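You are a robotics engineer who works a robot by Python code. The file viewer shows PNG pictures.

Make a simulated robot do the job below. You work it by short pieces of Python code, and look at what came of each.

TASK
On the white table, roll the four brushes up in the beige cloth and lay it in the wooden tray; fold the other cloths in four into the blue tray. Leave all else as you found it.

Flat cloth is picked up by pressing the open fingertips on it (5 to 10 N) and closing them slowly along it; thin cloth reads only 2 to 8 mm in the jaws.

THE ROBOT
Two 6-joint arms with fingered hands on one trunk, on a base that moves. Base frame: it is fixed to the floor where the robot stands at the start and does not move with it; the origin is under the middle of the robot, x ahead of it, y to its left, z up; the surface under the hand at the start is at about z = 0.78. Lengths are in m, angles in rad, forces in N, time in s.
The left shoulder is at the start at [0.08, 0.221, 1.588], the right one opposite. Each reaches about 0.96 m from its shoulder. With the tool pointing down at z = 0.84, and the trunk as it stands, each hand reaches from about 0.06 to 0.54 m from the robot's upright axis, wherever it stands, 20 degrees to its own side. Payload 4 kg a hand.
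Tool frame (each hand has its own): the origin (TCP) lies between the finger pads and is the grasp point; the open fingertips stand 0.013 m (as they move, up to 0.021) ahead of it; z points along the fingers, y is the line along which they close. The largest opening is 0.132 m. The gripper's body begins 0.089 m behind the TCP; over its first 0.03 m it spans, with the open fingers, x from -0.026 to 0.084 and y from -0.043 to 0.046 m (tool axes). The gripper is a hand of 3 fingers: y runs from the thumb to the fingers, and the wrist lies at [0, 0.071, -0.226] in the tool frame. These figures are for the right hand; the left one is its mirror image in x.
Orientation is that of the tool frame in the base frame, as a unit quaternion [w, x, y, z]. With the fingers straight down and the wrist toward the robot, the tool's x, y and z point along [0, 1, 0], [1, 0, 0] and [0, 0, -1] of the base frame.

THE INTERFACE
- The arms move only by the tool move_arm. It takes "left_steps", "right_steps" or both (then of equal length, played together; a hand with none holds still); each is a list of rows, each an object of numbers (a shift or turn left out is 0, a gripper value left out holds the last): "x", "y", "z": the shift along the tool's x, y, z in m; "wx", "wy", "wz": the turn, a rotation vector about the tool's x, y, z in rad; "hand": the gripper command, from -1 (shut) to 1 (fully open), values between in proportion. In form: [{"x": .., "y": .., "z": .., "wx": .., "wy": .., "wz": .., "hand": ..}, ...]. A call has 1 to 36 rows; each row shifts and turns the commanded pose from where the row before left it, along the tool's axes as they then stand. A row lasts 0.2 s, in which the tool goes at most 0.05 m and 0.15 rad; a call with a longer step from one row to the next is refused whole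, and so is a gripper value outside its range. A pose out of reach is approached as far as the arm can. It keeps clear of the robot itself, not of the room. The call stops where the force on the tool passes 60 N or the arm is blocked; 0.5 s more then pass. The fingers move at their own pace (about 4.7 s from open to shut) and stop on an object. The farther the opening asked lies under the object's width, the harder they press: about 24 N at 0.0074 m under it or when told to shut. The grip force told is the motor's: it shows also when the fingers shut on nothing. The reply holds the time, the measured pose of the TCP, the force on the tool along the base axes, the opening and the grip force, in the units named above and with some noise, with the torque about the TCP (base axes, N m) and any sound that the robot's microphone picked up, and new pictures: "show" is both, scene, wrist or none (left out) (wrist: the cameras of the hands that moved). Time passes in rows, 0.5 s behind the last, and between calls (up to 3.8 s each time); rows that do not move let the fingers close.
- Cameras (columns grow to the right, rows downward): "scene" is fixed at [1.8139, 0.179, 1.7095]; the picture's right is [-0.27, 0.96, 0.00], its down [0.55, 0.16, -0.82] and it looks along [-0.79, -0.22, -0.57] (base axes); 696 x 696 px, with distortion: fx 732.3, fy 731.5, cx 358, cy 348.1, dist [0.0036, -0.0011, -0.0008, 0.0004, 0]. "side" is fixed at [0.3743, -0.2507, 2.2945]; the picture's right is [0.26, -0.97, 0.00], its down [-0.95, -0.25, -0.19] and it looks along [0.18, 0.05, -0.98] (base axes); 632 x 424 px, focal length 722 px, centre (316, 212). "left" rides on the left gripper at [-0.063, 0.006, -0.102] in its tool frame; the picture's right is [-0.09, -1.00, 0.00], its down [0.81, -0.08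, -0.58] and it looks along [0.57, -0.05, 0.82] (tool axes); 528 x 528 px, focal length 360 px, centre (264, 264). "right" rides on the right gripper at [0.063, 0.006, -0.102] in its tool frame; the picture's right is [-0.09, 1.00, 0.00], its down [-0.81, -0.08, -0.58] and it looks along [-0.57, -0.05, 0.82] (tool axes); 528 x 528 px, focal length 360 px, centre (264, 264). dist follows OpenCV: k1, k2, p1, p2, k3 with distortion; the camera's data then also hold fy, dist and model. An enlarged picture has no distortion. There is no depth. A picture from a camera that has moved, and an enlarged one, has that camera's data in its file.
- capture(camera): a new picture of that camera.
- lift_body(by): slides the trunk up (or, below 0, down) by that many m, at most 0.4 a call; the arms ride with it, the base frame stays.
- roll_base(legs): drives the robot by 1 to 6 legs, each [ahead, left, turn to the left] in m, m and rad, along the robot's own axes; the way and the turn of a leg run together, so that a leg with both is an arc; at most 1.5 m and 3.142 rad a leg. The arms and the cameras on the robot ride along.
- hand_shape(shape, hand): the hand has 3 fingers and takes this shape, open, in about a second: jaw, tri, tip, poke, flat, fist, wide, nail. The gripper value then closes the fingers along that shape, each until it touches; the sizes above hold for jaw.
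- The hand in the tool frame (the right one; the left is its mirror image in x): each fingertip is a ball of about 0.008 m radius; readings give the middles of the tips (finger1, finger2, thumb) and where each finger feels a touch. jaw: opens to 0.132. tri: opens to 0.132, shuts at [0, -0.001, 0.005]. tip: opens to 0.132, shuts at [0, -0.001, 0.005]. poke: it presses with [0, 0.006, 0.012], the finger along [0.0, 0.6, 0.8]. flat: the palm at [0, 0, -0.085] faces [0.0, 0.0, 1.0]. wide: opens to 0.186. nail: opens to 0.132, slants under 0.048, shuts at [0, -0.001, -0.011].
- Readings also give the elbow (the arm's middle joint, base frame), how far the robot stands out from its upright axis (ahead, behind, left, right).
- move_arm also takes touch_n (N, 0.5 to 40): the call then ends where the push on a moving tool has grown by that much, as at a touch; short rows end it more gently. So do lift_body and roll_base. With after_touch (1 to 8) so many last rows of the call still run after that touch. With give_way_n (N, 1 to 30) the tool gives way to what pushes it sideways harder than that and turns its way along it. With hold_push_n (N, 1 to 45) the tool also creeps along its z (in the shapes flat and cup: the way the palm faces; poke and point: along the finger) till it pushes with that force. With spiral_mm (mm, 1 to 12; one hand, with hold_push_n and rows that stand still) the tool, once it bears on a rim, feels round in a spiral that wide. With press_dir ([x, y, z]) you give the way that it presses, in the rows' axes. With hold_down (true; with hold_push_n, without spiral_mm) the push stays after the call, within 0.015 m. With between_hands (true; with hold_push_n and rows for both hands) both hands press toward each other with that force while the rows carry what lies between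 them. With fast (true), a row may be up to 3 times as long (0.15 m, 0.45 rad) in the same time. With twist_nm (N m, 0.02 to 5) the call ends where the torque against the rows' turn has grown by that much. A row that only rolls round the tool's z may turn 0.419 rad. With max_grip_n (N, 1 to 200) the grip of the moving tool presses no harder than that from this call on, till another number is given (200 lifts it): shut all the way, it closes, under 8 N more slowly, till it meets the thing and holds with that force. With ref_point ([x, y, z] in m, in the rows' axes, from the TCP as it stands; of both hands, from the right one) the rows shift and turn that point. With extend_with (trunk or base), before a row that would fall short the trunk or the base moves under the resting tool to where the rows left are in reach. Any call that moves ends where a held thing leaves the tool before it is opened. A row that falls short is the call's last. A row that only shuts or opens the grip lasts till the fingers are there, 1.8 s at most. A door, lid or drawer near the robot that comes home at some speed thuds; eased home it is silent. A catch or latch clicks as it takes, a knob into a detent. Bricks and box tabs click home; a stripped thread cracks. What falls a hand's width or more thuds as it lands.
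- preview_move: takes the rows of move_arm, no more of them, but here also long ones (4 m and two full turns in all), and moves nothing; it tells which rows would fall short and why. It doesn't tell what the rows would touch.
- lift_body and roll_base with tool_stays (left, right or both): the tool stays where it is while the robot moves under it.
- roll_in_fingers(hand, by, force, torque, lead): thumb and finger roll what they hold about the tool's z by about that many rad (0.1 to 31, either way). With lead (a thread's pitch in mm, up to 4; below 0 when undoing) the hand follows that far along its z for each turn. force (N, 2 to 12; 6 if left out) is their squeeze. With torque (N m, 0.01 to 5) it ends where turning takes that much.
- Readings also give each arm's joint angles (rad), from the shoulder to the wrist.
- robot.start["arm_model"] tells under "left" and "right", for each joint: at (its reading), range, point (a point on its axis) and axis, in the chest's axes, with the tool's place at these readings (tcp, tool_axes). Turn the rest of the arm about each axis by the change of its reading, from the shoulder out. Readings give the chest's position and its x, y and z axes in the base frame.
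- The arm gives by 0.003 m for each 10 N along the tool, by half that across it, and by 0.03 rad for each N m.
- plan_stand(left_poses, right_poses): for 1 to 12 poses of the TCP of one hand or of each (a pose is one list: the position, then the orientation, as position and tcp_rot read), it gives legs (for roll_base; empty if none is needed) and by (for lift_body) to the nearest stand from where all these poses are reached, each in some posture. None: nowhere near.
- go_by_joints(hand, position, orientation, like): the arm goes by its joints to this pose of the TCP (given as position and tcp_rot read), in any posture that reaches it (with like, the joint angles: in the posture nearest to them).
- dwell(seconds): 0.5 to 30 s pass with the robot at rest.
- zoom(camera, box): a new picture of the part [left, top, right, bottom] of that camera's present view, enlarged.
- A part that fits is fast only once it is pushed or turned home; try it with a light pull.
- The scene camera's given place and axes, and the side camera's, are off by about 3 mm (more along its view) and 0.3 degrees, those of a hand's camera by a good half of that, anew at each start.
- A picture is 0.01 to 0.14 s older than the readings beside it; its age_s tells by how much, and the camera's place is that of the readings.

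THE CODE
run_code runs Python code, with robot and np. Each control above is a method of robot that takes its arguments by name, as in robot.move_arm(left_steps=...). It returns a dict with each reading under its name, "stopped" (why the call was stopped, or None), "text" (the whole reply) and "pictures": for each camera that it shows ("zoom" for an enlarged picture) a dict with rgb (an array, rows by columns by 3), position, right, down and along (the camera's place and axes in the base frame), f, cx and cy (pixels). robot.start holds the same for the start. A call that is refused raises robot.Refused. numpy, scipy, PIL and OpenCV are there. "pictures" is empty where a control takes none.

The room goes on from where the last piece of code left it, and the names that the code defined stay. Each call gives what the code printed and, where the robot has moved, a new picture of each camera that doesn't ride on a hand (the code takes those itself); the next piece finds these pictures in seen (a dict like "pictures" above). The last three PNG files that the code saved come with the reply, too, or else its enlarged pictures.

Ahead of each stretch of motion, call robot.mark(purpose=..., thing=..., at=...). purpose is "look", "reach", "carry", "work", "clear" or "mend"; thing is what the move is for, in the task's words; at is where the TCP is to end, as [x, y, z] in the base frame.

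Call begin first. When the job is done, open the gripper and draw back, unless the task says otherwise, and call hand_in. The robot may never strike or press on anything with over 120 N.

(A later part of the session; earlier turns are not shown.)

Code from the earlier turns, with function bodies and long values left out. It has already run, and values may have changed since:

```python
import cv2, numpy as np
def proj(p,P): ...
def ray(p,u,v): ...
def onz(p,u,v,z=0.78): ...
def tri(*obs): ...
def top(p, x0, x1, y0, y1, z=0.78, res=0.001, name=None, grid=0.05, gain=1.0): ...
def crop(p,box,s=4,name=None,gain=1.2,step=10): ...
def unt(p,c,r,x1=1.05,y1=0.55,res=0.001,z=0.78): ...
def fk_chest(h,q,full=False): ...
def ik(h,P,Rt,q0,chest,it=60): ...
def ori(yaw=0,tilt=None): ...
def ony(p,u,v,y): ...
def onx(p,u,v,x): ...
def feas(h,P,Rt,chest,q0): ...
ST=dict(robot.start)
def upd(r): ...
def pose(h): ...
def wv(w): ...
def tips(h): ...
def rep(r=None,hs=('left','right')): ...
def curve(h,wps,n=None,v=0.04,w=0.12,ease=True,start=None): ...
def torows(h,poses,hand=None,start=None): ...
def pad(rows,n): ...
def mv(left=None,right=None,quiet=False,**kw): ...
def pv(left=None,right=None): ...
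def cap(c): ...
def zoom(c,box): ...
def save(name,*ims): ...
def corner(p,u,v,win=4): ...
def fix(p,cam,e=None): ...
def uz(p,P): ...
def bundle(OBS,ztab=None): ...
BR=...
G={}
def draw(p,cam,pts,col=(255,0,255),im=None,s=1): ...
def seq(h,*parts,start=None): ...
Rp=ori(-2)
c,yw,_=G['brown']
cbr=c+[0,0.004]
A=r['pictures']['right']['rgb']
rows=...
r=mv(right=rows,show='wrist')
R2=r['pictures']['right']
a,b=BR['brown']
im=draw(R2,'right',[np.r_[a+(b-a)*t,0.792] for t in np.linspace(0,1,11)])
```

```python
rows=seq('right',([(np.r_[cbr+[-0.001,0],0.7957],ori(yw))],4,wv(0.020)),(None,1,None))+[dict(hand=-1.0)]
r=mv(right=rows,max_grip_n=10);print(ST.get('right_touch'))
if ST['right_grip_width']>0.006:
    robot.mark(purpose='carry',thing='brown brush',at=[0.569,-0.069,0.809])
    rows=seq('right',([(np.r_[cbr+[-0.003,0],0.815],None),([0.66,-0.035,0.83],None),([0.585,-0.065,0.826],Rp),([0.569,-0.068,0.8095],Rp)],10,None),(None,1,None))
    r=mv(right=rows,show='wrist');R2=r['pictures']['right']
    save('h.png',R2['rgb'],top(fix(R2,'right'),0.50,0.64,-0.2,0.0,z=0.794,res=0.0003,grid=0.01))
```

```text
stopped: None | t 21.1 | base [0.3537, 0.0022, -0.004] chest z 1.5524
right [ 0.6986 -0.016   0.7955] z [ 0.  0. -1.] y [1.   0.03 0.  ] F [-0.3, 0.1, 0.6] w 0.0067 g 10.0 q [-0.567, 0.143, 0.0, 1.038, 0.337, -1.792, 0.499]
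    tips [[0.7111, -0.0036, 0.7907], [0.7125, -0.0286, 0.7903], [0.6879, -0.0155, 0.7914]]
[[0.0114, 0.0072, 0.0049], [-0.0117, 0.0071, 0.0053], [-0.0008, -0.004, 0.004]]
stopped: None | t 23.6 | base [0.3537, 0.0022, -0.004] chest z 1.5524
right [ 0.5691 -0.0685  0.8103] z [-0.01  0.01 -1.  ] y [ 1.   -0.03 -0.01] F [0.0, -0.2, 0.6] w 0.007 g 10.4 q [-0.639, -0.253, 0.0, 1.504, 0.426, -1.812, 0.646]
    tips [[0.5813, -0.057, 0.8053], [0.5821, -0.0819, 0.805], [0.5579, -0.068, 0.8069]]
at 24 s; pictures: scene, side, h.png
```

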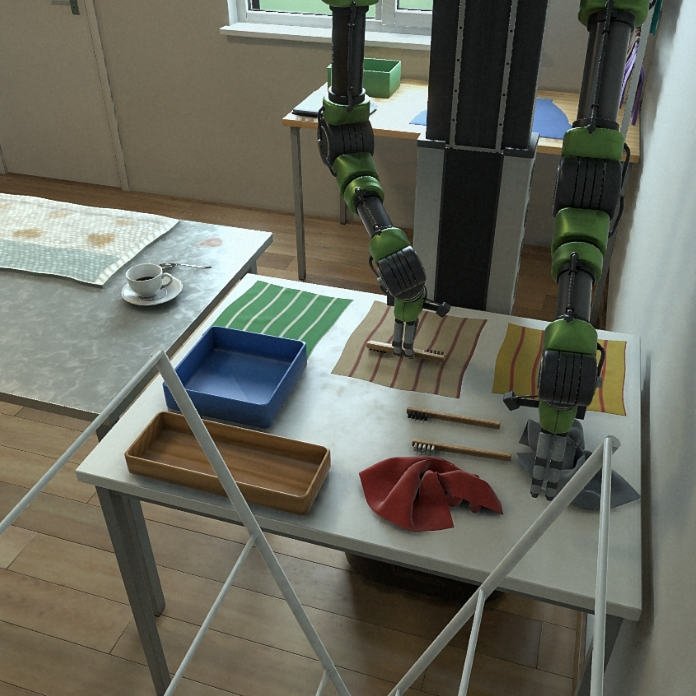

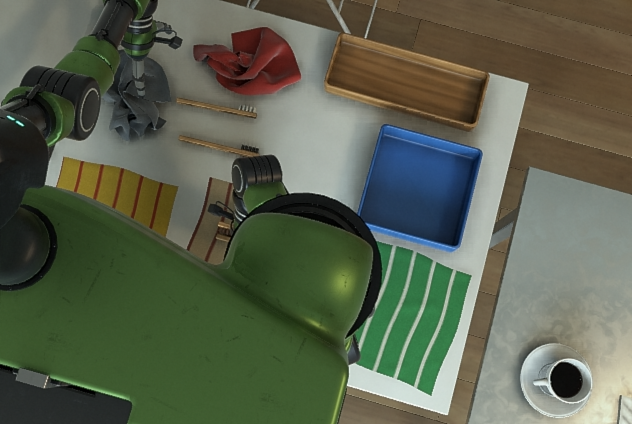

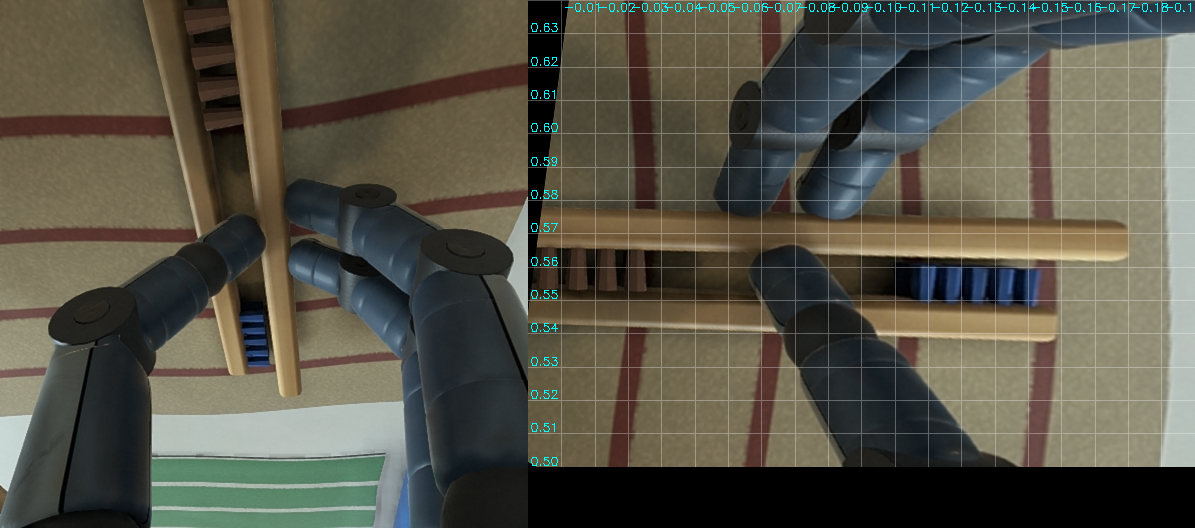

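```python
robot.mark(purpose='clear',thing='brown brush',at=[0.569,-0.068,0.825])
r=mv(right=[dict(z=0.001,hand=wv(0.017)),dict(x=0.0),dict(x=0.0)],show='wrist');A=r['pictures']['right']['rgb']
c,yw,_=G['black'];cbl=c+[0,-0.004]
robot.mark(purpose='reach',thing='black brush',at=[*cbl,0.7957])
rows=seq('right',([([0.574,-0.064,0.826],Rp),([0.63,-0.02,0.835],None),(np.r_[cbl+[-0.008,-0.005],0.828],ori(yw)),(np.r_[cbl,0.813],ori(yw))],9,[None,None]+[wv(0.026)]*7))
r=mv(right=rows,show='wrist');R2=r['pictures']['right']
a,b=BR['black']
im=draw(R2,'right',[np.r_[a+(b-a)*t,0.792] for t in np.linspace(0,1,11)]);draw(R2,'right',tips('right'),(0,255,0),im)
save('h.png',A,im)
```

```text
stopped: None | t 24.7 | base [0.3537, 0.0022, -0.004] chest z 1.5524
right [ 0.5687 -0.0686  0.8087] z [-0.01  0.01 -1.  ] y [ 1.   -0.03 -0.01] F [0.0, -0.2, 0.5] w 0.0174 g 0.0 q [-0.639, -0.253, 0.0, 1.497, 0.426, -1.808, 0.644]
    tips [[0.5856, -0.0572, 0.8036], [0.5854, -0.0804, 0.803], [0.5513, -0.0685, 0.8046]]
stopped: None | t 27.0 | base [0.3537, 0.0022, -0.004] chest z 1.5524
right [0.7365 0.0559 0.8131] z [ 0.   -0.01 -1.  ] y [1.   0.01 0.  ] F [-0.2, -0.1, 0.6] w 0.0263 g 0.1 q [-0.656, 0.361, 0.0, 0.787, 0.387, -1.726, 0.583]
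    tips [[0.7571, 0.0673, 0.8079], [0.7579, 0.0432, 0.8086], [0.7151, 0.0558, 0.8093]]
at 27 s; pictures: scene, side, h.png
```

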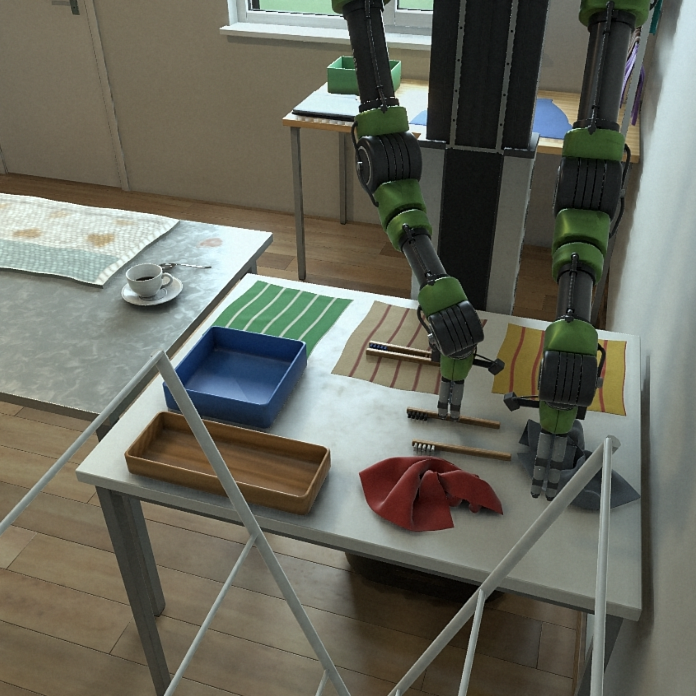

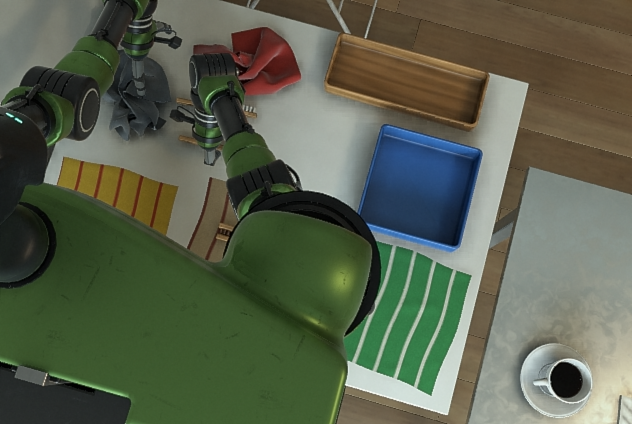

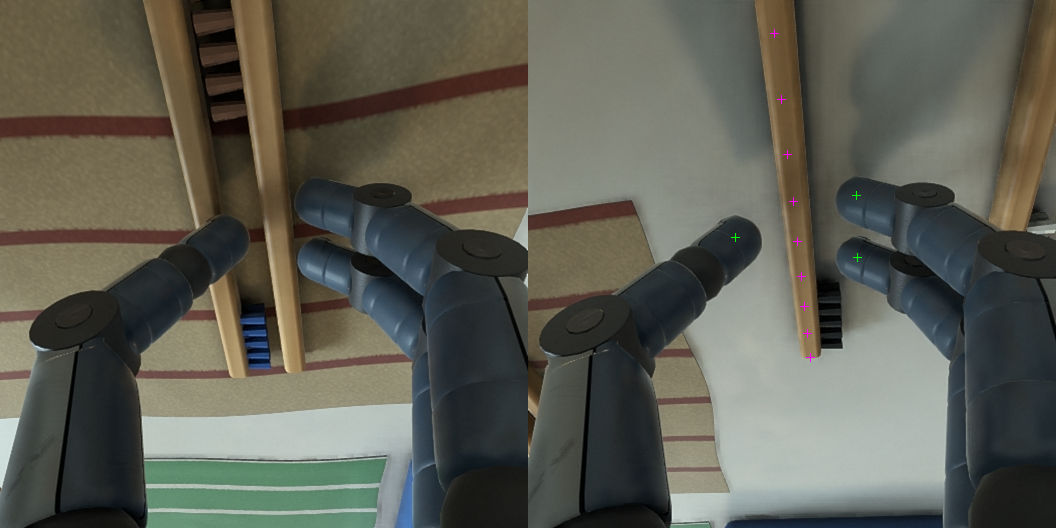

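```python
rows=seq('right',([(np.r_[cbl,0.7955],ori(yw))],4,wv(0.022)),(None,1,None))+[dict(hand=-1.0)]
r=mv(right=rows,max_grip_n=10);print(ST.get('right_touch'))
if ST['right_grip_width']>0.005:
    robot.mark(purpose='carry',thing='black brush',at=[0.5825,-0.077,0.811])
    rows=seq('right',([(np.r_[cbl+[-0.003,-0.002],0.815],None),([0.68,0.01,0.832],None),([0.60,-0.068,0.828],Rp),([0.5825,-0.077,0.811],Rp)],14,None))
    c,yww,_=G['white'];cw=c+[0,-0.003]
    rl=seq('left',([([0.85,0.21,0.858],None),(np.r_[cw+[0.003,0.02],0.845],ori(yww)),(np.r_[cw,0.813],ori(yww))],18,wv(0.026)))
    r=mv(right=rows,left=rl,show='wrist');R2=r['pictures']['right'];L2=r['pictures']['left']
    a,b=BR['white']
    im=draw(L2,'left',[np.r_[a+(b-a)*t,0.792] for t in np.linspace(0,1,11)]);draw(L2,'left',tips('left'),(0,255,0),im)
    save('h.png',im,R2['rgb'])
```

```text
stopped: None | t 29.5 | base [0.3537, 0.0022, -0.004] chest z 1.5524
right [0.7361 0.0551 0.7951] z [ 0.  0. -1.] y [1.   0.02 0.  ] F [-0.3, 0.1, 0.4] w 0.007 g 9.5 q [-0.653, 0.412, 0.0, 0.644, 0.382, -1.642, 0.532]
    tips [[0.7467, 0.067, 0.7906], [0.7478, 0.0441, 0.7903], [0.7238, 0.0544, 0.7905]]
[[0.0123, 0.0058, 0.0057], [-0.0123, 0.0043, 0.0053], [-0.0004, -0.0059, 0.0045]]
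stopped: None | t 34.2 | base [0.3537, 0.0022, -0.004] chest z 1.5524
left [0.8182 0.0858 0.8134] z [ 0.  0. -1.] y [1.   0.06 0.  ] F [-0.1, 0.4, 0.0] w 0.0252 g 0.0 q [-0.272, 0.377, 0.0, 0.763, 0.218, -1.798, 0.319]
    tips [[0.8393, 0.0754, 0.8088], [0.8383, 0.099, 0.809], [0.7957, 0.084, 0.8096]]
right [ 0.5824 -0.0788  0.8125] z [-0.  0. -1.] y [ 1.   -0.03 -0.  ] F [-0.2, 0.0, -0.2] w 0.007 g 9.7 q [-0.581, -0.241, 0.0, 1.501, 0.391, -1.845, 0.593]
    tips [[0.5935, -0.0674, 0.8079], [0.5934, -0.0904, 0.8076], [0.5701, -0.0788, 0.8081]]
at 34 s; pictures: scene, side, h.png
```

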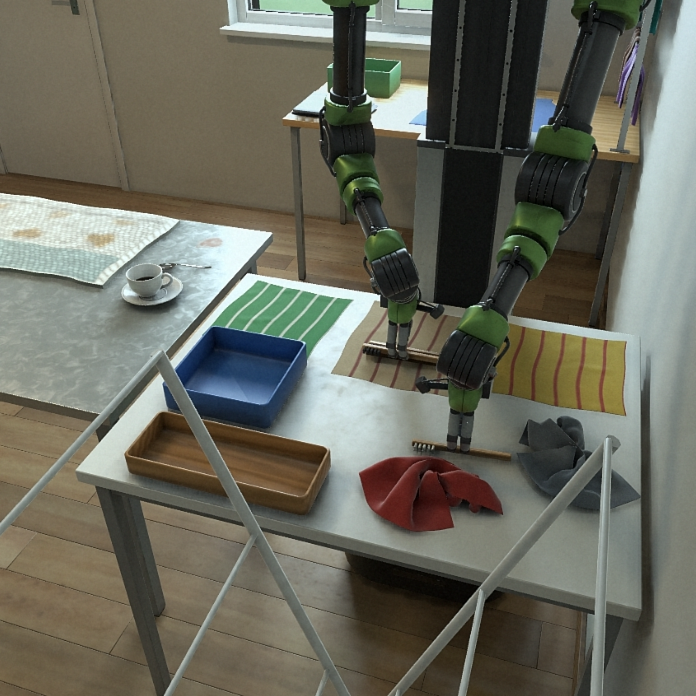

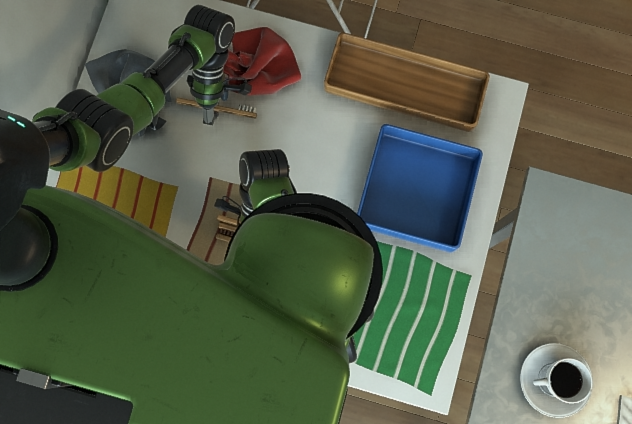

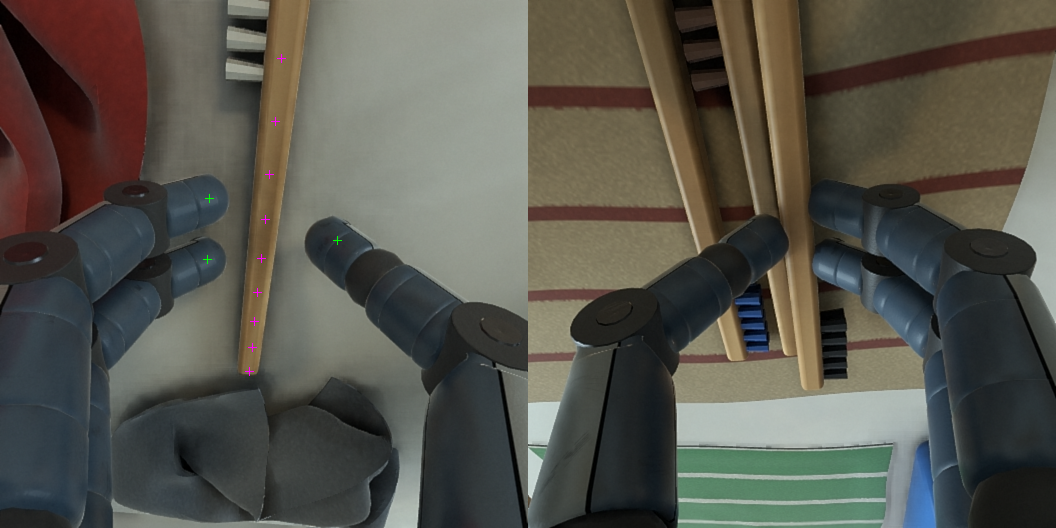

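```python
robot.mark(purpose='reach',thing='white brush',at=[*cw,0.7953])
rl=seq('left',([(np.r_[cw,0.7953],ori(yww))],4,wv(0.024)),(None,1,None))+[dict(hand=-1.0)]
rr=[dict(z=0.0015,y=0.001),dict(x=0.0),dict(hand=wv(0.018)),dict(x=0.0),dict(x=0.0),dict(x=0.0)]
r=mv(left=rl,right=rr,max_grip_n=10,show='wrist');print(ST.get('left_touch'),ST.get('right_touch'))
R2=r['pictures']['right'];L2=r['pictures']['left']
save('h.png',L2['rgb'],R2['rgb'])
top(fix(R2,'right'),0.50,0.64,-0.2,0.02,z=0.794,res=0.0003,grid=0.01,name='t.png');
```

```text
stopped: None | t 36.6 | base [0.3537, 0.0022, -0.004] chest z 1.5524
left [0.8186 0.086  0.795 ] z [-0.   -0.01 -1.  ] y [ 1.    0.06 -0.  ] F [-0.1, 0.3, 0.0] w 0.0081 g 10.2 q [-0.265, 0.447, 0.0, 0.579, 0.22, -1.695, 0.284]
    tips [[0.8317, 0.0743, 0.7904], [0.8293, 0.099, 0.7899], [0.8061, 0.0847, 0.7923]]
right [ 0.5837 -0.0783  0.8105] z [-0.  0. -1.] y [ 1.   -0.03 -0.  ] F [-0.2, 0.4, 0.5] w 0.017 g 0.1 q [-0.579, -0.236, 0.0, 1.491, 0.389, -1.84, 0.592]
    tips [[0.6016, -0.0662, 0.8039], [0.6003, -0.0914, 0.8053], [0.5654, -0.0788, 0.8066]]
[[-0.0117, 0.0057, 0.0044], [0.0121, 0.0052, 0.005], [-0.0005, -0.0048, 0.004]] [[0.0124, 0.005, 0.0047], [-0.0122, 0.0049, 0.0053], [-0.0004, -0.0062, 0.0044]]
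at 37 s; pictures: scene, side, h.png, t.png
```

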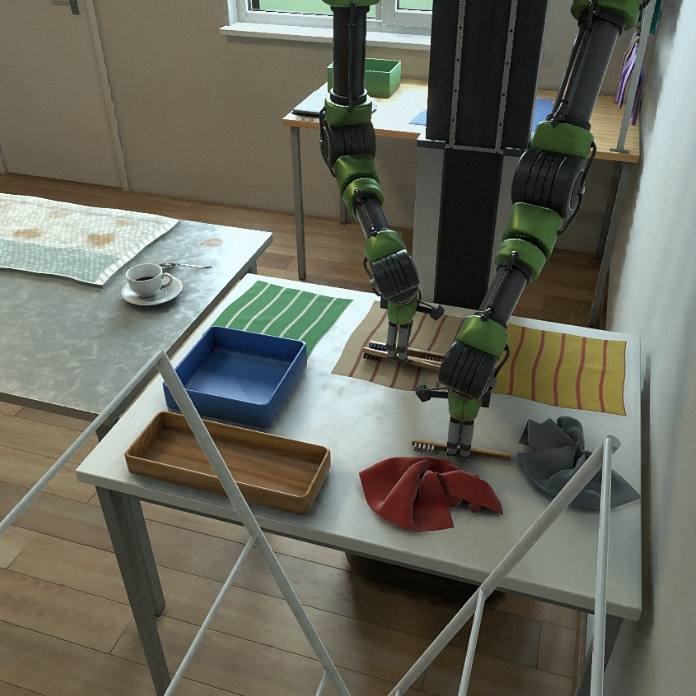

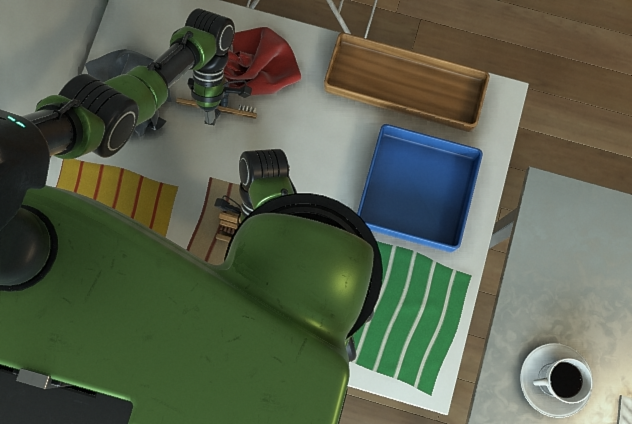

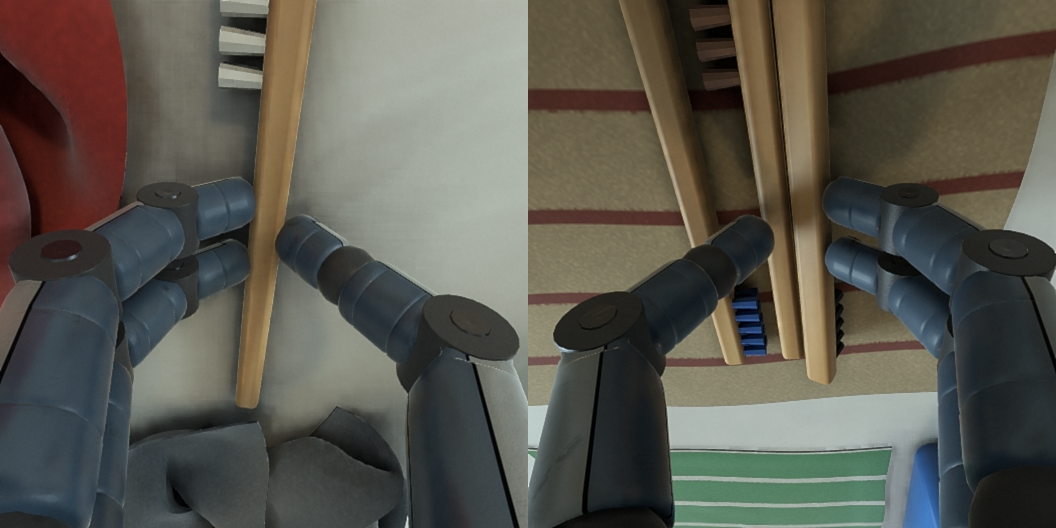

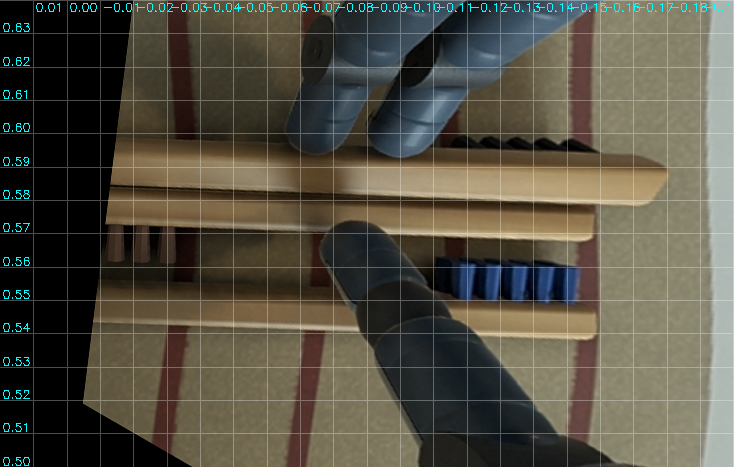

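```python
R2=cap('right');zs=zoom('scene',[340,320,470,390])
save('h.png',R2['rgb'],zs['rgb'])
top(fix(R2,'right'),0.50,0.64,-0.2,0.02,z=0.794,res=0.0003,grid=0.01,name='t.png');
```

```text
at 37 s; pictures: h.png, t.png
```

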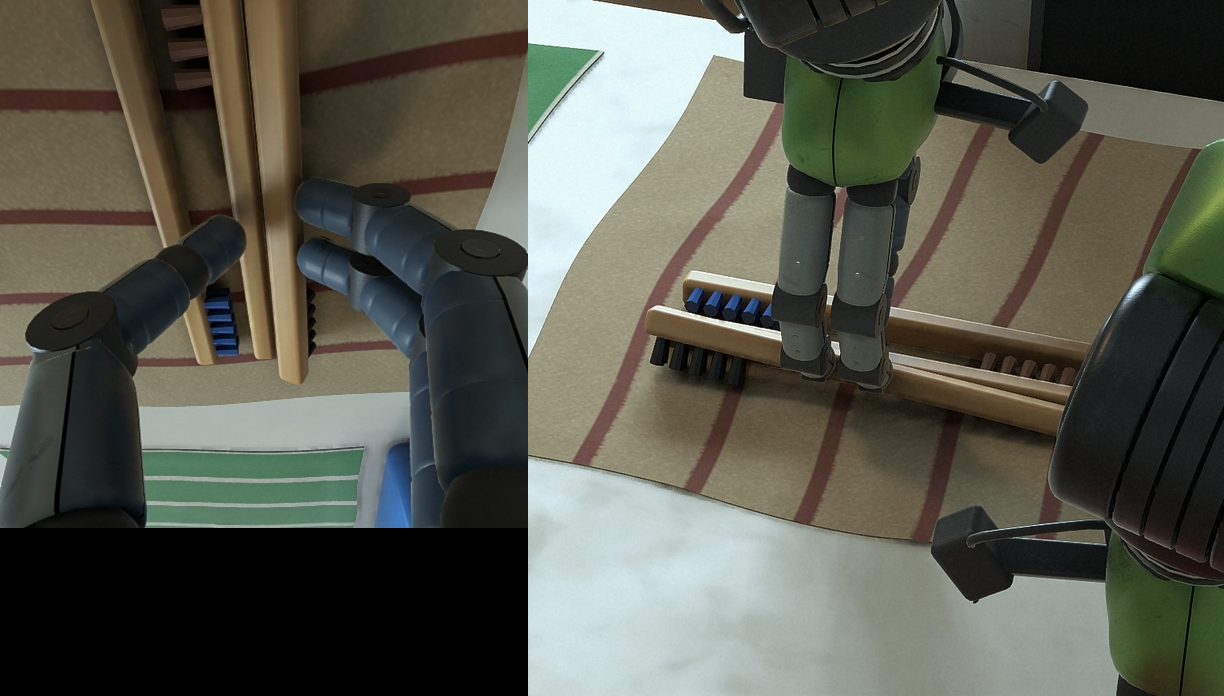

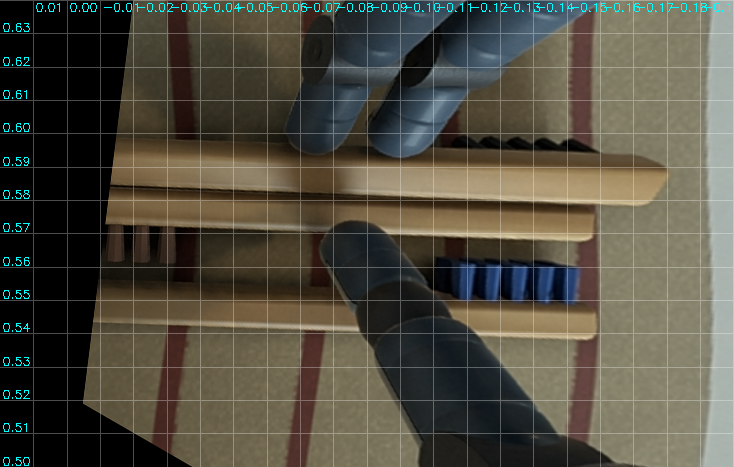

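```python
robot.mark(purpose='carry',thing='white brush',at=[0.56,-0.077,0.812])
rr=seq('right',([([0.585,-0.082,0.828],None),([0.58,-0.16,0.84],None),([0.575,-0.275,0.835],None)],10,[None]+[wv(0.04)]*9))
rl=seq('left',([(np.r_[cw+[-0.003,0],0.815],None),([0.76,0.05,0.836],None),([0.60,-0.055,0.84],Rp),([0.560,-0.077,0.826],Rp)],15,None))
pv(left=pad(rl,15),right=pad(rr,15))
r=mv(left=rl,right=rr,show='wrist');L2=r['pictures']['left']
save('h.png',L2['rgb'],top(fix(L2,'left'),0.50,0.64,-0.14,0.06,z=0.794,res=0.0003,grid=0.01))
```

```text
every row is in reach
left fingertips at the last pose, as now bent (base frame): [[0.573, -0.09, 0.82], [0.573, -0.066, 0.82], [0.549, -0.078, 0.822]]
right fingertips at the last pose, as now bent (base frame): [[0.592, -0.263, 0.829], [0.591, -0.287, 0.83], [0.557, -0.274, 0.831]]
stopped: None | t 40.9 | base [0.3537, 0.0022, -0.004] chest z 1.5524
left [ 0.5604 -0.0779  0.8251] z [-0.    0.01 -1.  ] y [ 1.   -0.03 -0.  ] F [0.2, 0.6, -0.2] w 0.0081 g 9.9 q [-0.988, -0.002, 0.0, 1.307, 0.562, -1.728, 0.935]
    tips [[0.5724, -0.0906, 0.8204], [0.5723, -0.0658, 0.8202], [0.5479, -0.078, 0.8202]]
right [ 0.5747 -0.2742  0.8349] z [-0.  0. -1.] y [ 1.   -0.03 -0.  ] F [-0.3, 0.3, 0.9] w 0.0392 g 0.1 q [0.237, -0.37, 0.0, 1.669, -0.15, -1.984, -0.229]
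    tips [[0.6035, -0.2626, 0.8286], [0.6024, -0.287, 0.8295], [0.5464, -0.2728, 0.8312]]
at 41 s; pictures: scene, side, h.png
```

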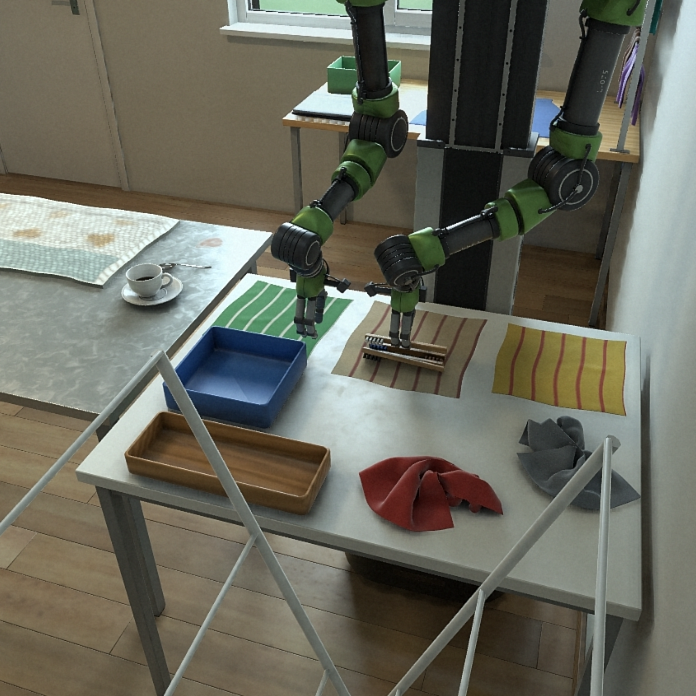

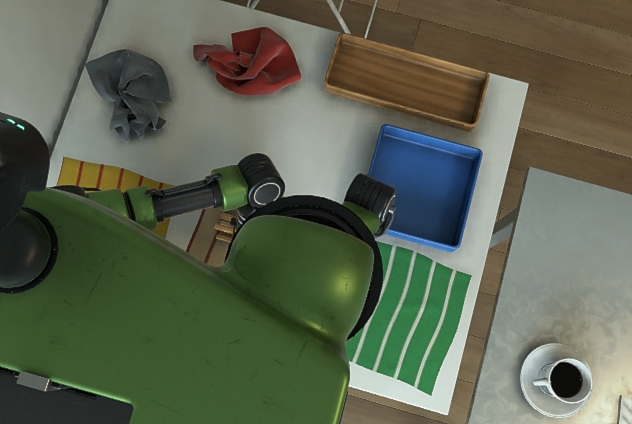

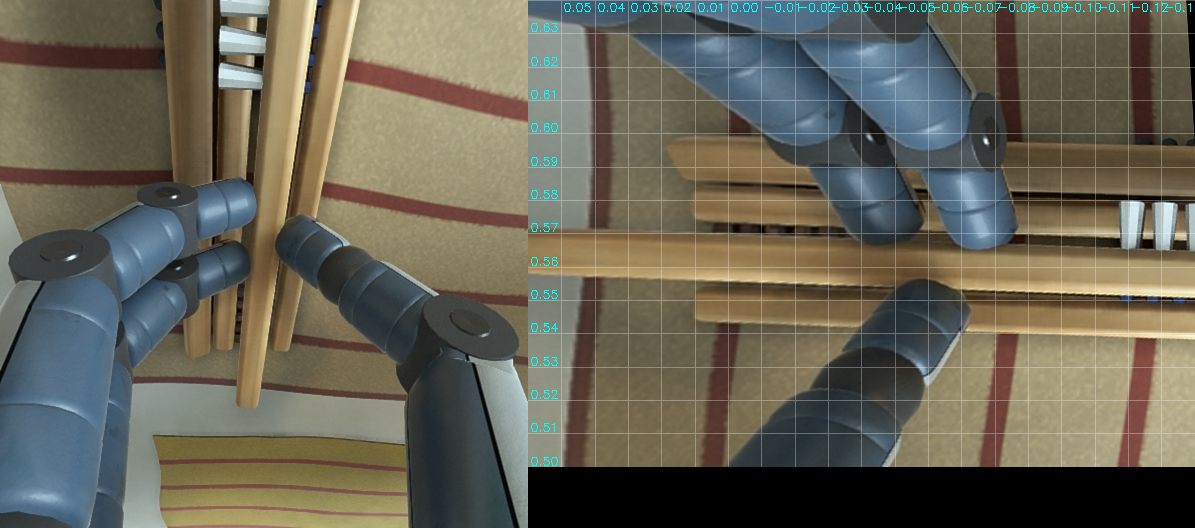

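```python
r=mv(left=seq('left',([([0.561,-0.077,0.8135],Rp)],3,None),(None,1,None))+[dict(hand=wv(0.017)),dict(x=0.0)],show='wrist');A=r['pictures']['left']['rgb']
robot.mark(purpose='reach',thing='beige cloth',at=[0.640,0.037,0.796])
rl=seq('left',([([0.563,-0.072,0.835],None),([0.60,-0.01,0.84],None),([0.640,0.037,0.815],Rp)],10,[None,None]+[wv(0.03)]*8))
rr=seq('right',(None,3,None),([([0.59,-0.215,0.832],None),([0.633,-0.188,0.815],Rp)],7,wv(0.03)))
r=mv(left=rl,right=rr,show='wrist');L2=r['pictures']['left'];R2=r['pictures']['right']
save('h.png',A,L2['rgb'],R2['rgb'])
save('t.png',top(fix(L2,'left'),0.52,0.72,-0.03,0.11,z=0.7815,res=0.0003,grid=0.02),top(fix(R2,'right'),0.52,0.72,-0.26,-0.12,z=0.7815,res=0.0003,grid=0.02))
```

```text
stopped: None | t 42.7 | base [0.3537, 0.0022, -0.004] chest z 1.5524
left [ 0.5609 -0.0775  0.8134] z [-0. -0. -1.] y [ 1.   -0.03  0.  ] F [-0.2, 0.1, -0.2] w 0.0163 g 0.1 q [-0.984, 0.007, 0.0, 1.26, 0.56, -1.691, 0.908]
    tips [[0.5769, -0.0895, 0.8082], [0.5768, -0.0657, 0.8074], [0.5435, -0.0775, 0.8092]]
stopped: None | t 45.3 | base [0.3537, 0.0022, -0.004] chest z 1.5524
left [0.641  0.037  0.8157] z [ 0.01 -0.   -1.  ] y [ 1.   -0.04  0.01] F [-0.2, 0.2, 0.1] w 0.03 g 0.0 q [-0.585, -0.07, 0.0, 1.351, 0.361, -1.876, 0.555]
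    tips [[0.6635, 0.0239, 0.811], [0.6639, 0.0492, 0.8113], [0.6169, 0.0381, 0.8119]]
right [ 0.6331 -0.188   0.8153] z [ 0.  0. -1.] y [ 1.   -0.04  0.  ] F [-0.9, -0.2, 0.3] w 0.0296 g 0.1 q [-0.127, -0.218, 0.0, 1.491, 0.108, -1.962, 0.162]
    tips [[0.6559, -0.1771, 0.8093], [0.6559, -0.2013, 0.8107], [0.6087, -0.1865, 0.8108]]
at 45 s; pictures: scene, side, h.png, t.png
```

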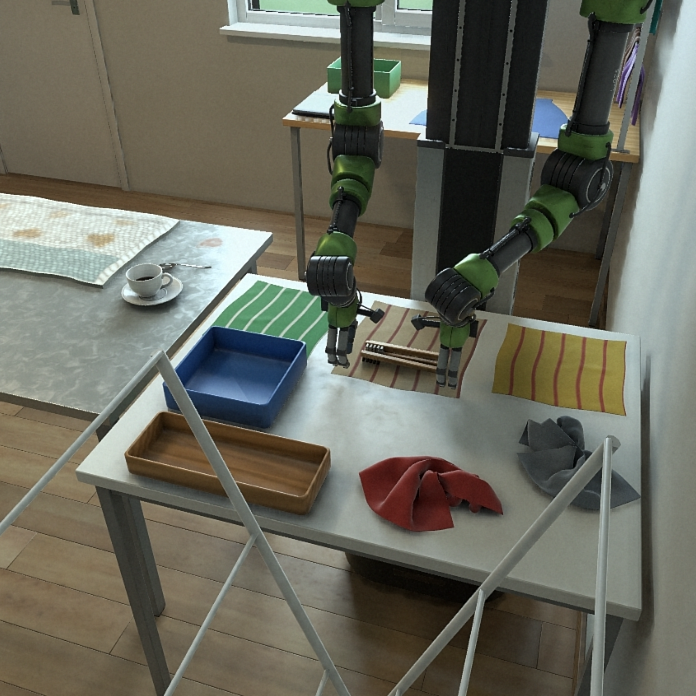

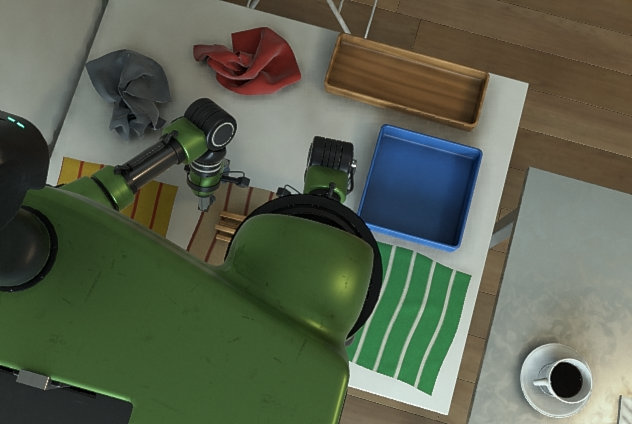

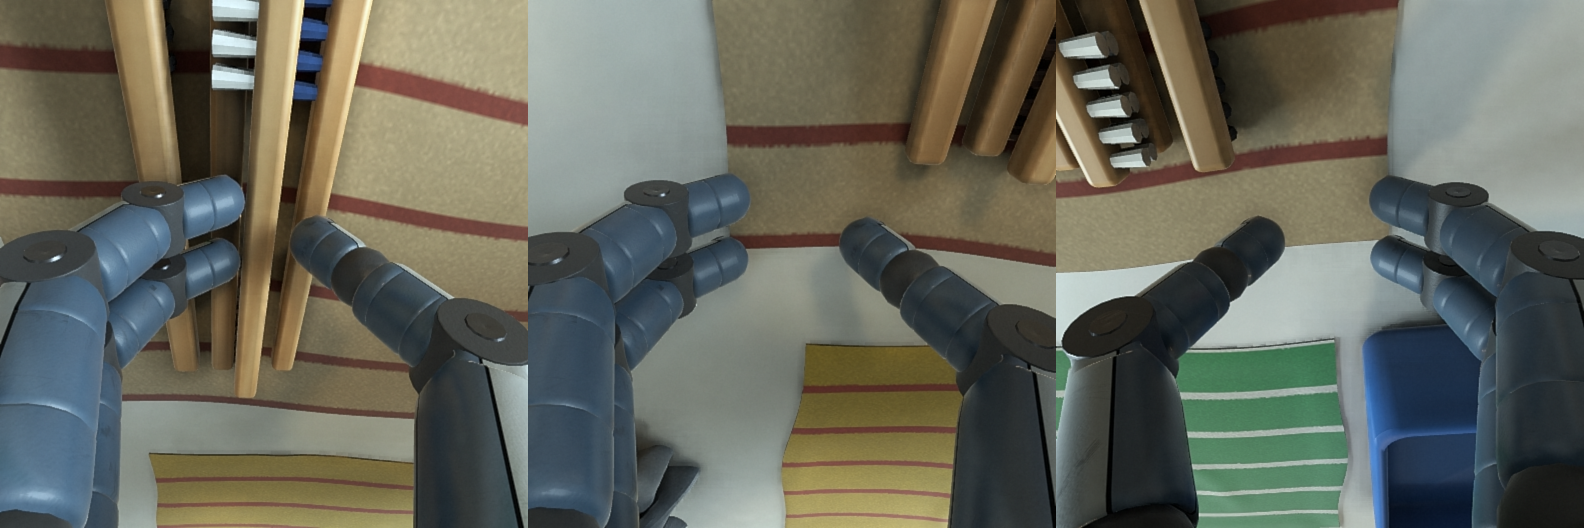

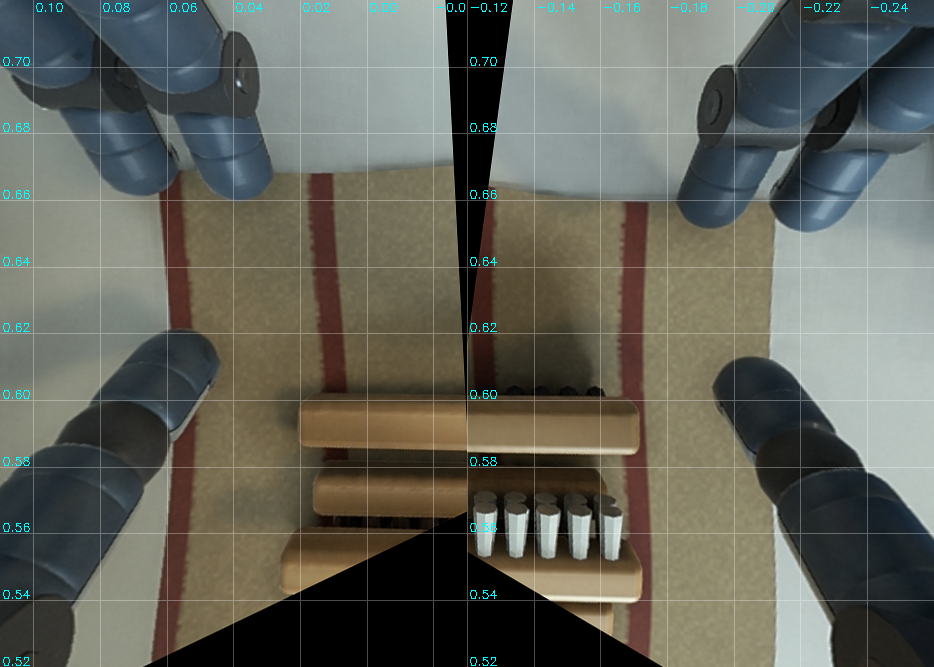

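```python
rl=seq('left',([([0.6395,0.037,0.7975],Rp)],4,None));rr=seq('right',([([0.6315,-0.188,0.7975],Rp)],4,None))
r=mv(left=rl,right=rr,quiet=True)
robot.mark(purpose='work',thing='beige cloth',at=[0.63,0.037,0.794])
hs=np.linspace(wv(0.03),-1,11)[1:]
rows=[dict(x=0.0)]*5
r=mv(left=rows,right=rows,hold_push_n=7,max_grip_n=200);print(ST.get('left_touch'),ST.get('right_touch'))
```

```text
stopped: None | t 48.2 | base [0.3537, 0.0022, -0.004] chest z 1.5525
left [0.6401 0.0369 0.7949] z [ 0.    0.01 -1.  ] y [ 1.   -0.04 -0.  ] F [-0.7, 0.4, 7.9] w 0.0296 g 0.0 q [-0.588, -0.038, 0.0, 1.25, 0.354, -1.817, 0.538]
    tips [[0.6626, 0.0238, 0.7899], [0.663, 0.0491, 0.7905], [0.616, 0.0381, 0.7912]]
right [ 0.6322 -0.188   0.7948] z [ 0. -0. -1.] y [ 1.   -0.03  0.  ] F [0.0, -0.9, 6.1] w 0.0311 g 0.1 q [-0.131, -0.194, 0.0, 1.403, 0.101, -1.899, 0.15]
    tips [[0.6562, -0.1766, 0.79], [0.6551, -0.2011, 0.7903], [0.6078, -0.1868, 0.7903]]
[[-0.0118, 0.0061, 0.0055], [0.012, 0.0058, 0.0046], [0.0008, -0.0052, 0.0036]] [[0.0124, 0.005, 0.0047], [-0.0122, 0.0049, 0.0053], [-0.0004, -0.0062, 0.0044]]
at 48 s; pictures: scene, side
```

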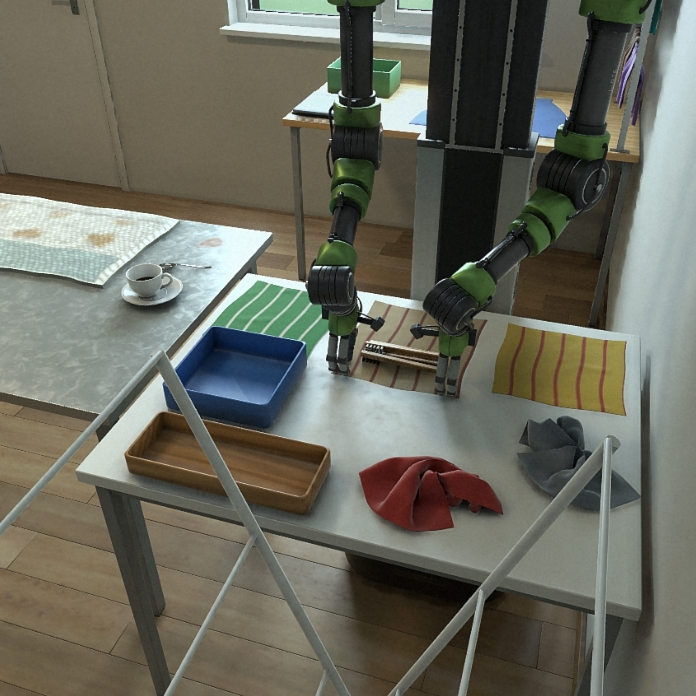

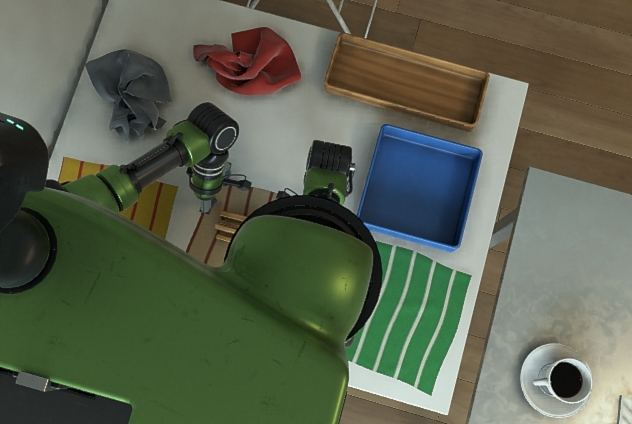

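```python
def upd(r):
    for k in ('left_touch','right_touch'): ST.pop(k,None)
    for k,v in r.items():
        if k!='pictures': ST[k]=v
    return r
def pinch_rows(w0,shift=0.0,step=0.0042,per=1):
    n=int(np.ceil(w0/step));ws=np.linspace(w0,0,n+1)[1:]
    if w0/n<0.0036: n-=1;ws=np.linspace(w0,0,n+1)[1:]
    rows=[]
    for w in ws:
        for k in range(per): rows.append(dict(y=shift/n/per,hand=wv(w)))
    return rows+[dict(x=0.0)]*2
rows=pinch_rows(0.03,-0.008,per=2)
r=mv(left=rows,right=rows,hold_push_n=7,show='wrist');print(ST.get('left_touch'),ST.get('right_touch'))
L2=r['pictures']['left'];R2=r['pictures']['right'];save('h.png',L2['rgb'],R2['rgb'])
```

```text
stopped: stopped in row 1 (left hand): the held thing left the tool; the commanded pose is now the measured one | t 49.4 | base [0.3537, 0.0022, -0.004] chest z 1.5525
left [0.6391 0.0371 0.7943] z [ 0.    0.01 -1.  ] y [ 1.   -0.04  0.  ] F [-1.0, -0.2, 5.9] w 0.0248 g 0.1 q [-0.59, -0.042, 0.0, 1.253, 0.353, -1.812, 0.538]
    tips [[0.6588, 0.0244, 0.7886], [0.6586, 0.0489, 0.7894], [0.6194, 0.038, 0.7903]]
right [ 0.6303 -0.1876  0.7931] z [ 0.  0. -1.] y [ 1.   -0.03  0.  ] F [0.1, -0.6, 0.9] w 0.0148 g 7.2 q [-0.133, -0.195, 0.0, 1.398, 0.103, -1.894, 0.15]
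    tips [[0.6418, -0.1758, 0.7903], [0.6408, -0.1996, 0.7899], [0.6192, -0.1871, 0.791]]
None None
at 50 s; pictures: scene, side, h.png
```

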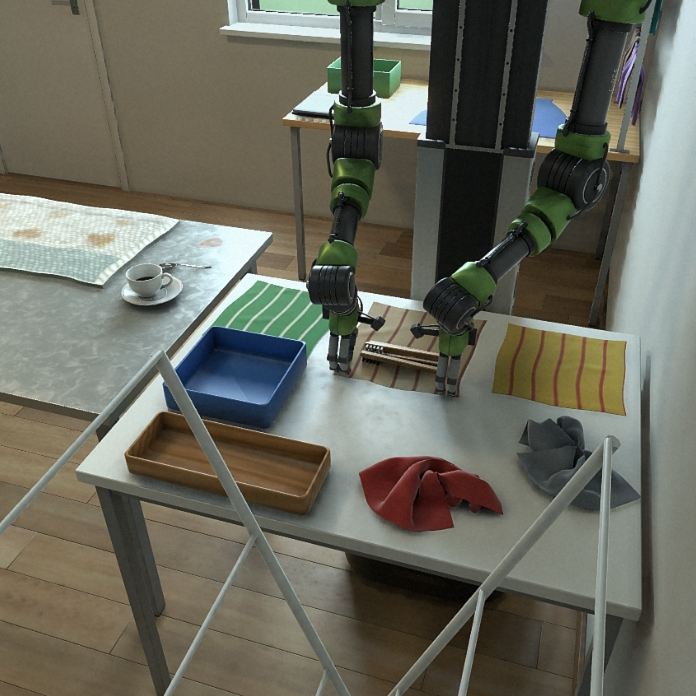

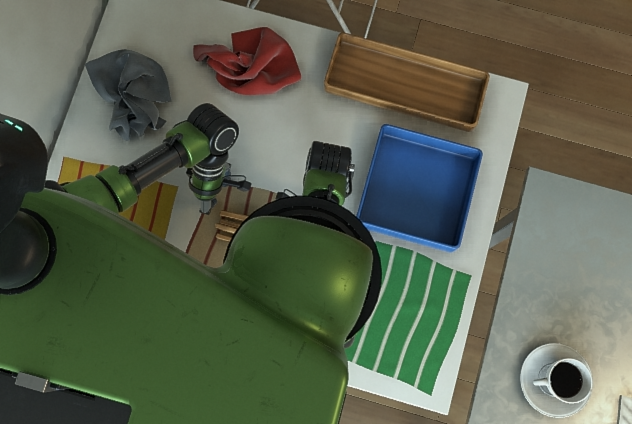

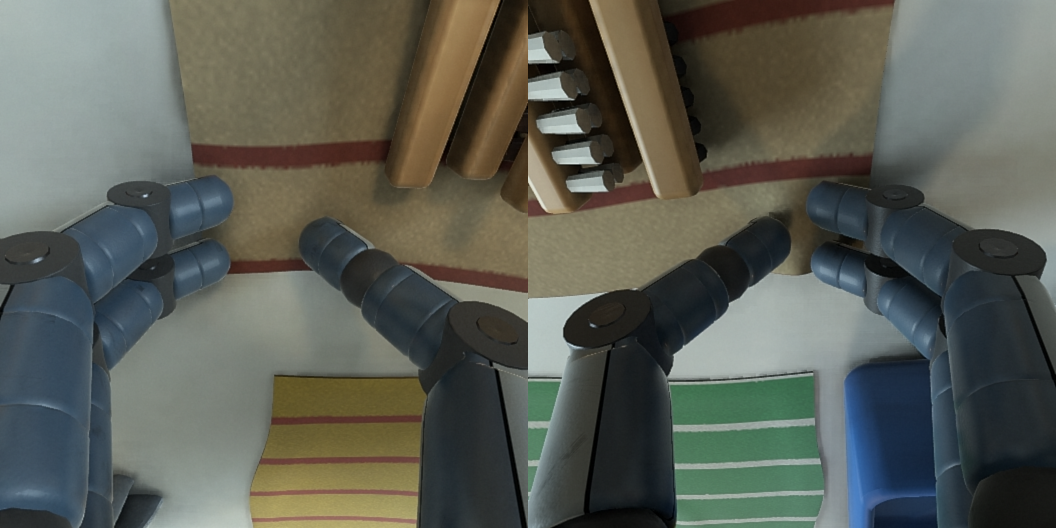

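```python
rows=[dict(x=0.0)]*4+[dict(y=-0.001,hand=-1.0)]*5+[dict(x=0.0)]*3
r=mv(left=rows,right=rows,hold_push_n=7,show='wrist');print(ST.get('left_touch'),ST.get('right_touch'))
L2=r['pictures']['left'];R2=r['pictures']['right'];save('h.png',crop(L2,[130,120,400,340],2.5,step=0),crop(R2,[130,120,400,340],2.5,step=0))
zs=zoom('scene',[310,320,490,420]);save('z.png',zs['rgb'])
```

```text
stopped: None | t 53.0 | base [0.3537, 0.0022, -0.004] chest z 1.5524
left [0.6343 0.0366 0.7942] z [ 0.  0. -1.] y [ 1.   -0.04  0.  ] F [-0.5, -1.7, 2.8] w 0.0 g 23.6 q [-0.599, -0.051, 0.0, 1.264, 0.36, -1.812, 0.546]
    tips [[0.6377, 0.0257, 0.7884], [0.6378, 0.048, 0.7896], [0.6258, 0.0365, 0.7907]]
right [ 0.6256 -0.1875  0.7947] z [-0.  0. -1.] y [ 1.   -0.03 -0.  ] F [-0.2, 1.9, 3.8] w 0.0 g 24.0 q [-0.133, -0.209, 0.0, 1.417, 0.106, -1.899, 0.152]
    tips [[0.6307, -0.1762, 0.7891], [0.6291, -0.1996, 0.7891], [0.6195, -0.187, 0.7906]]
None None
at 53 s; pictures: scene, side, h.png, z.png
```

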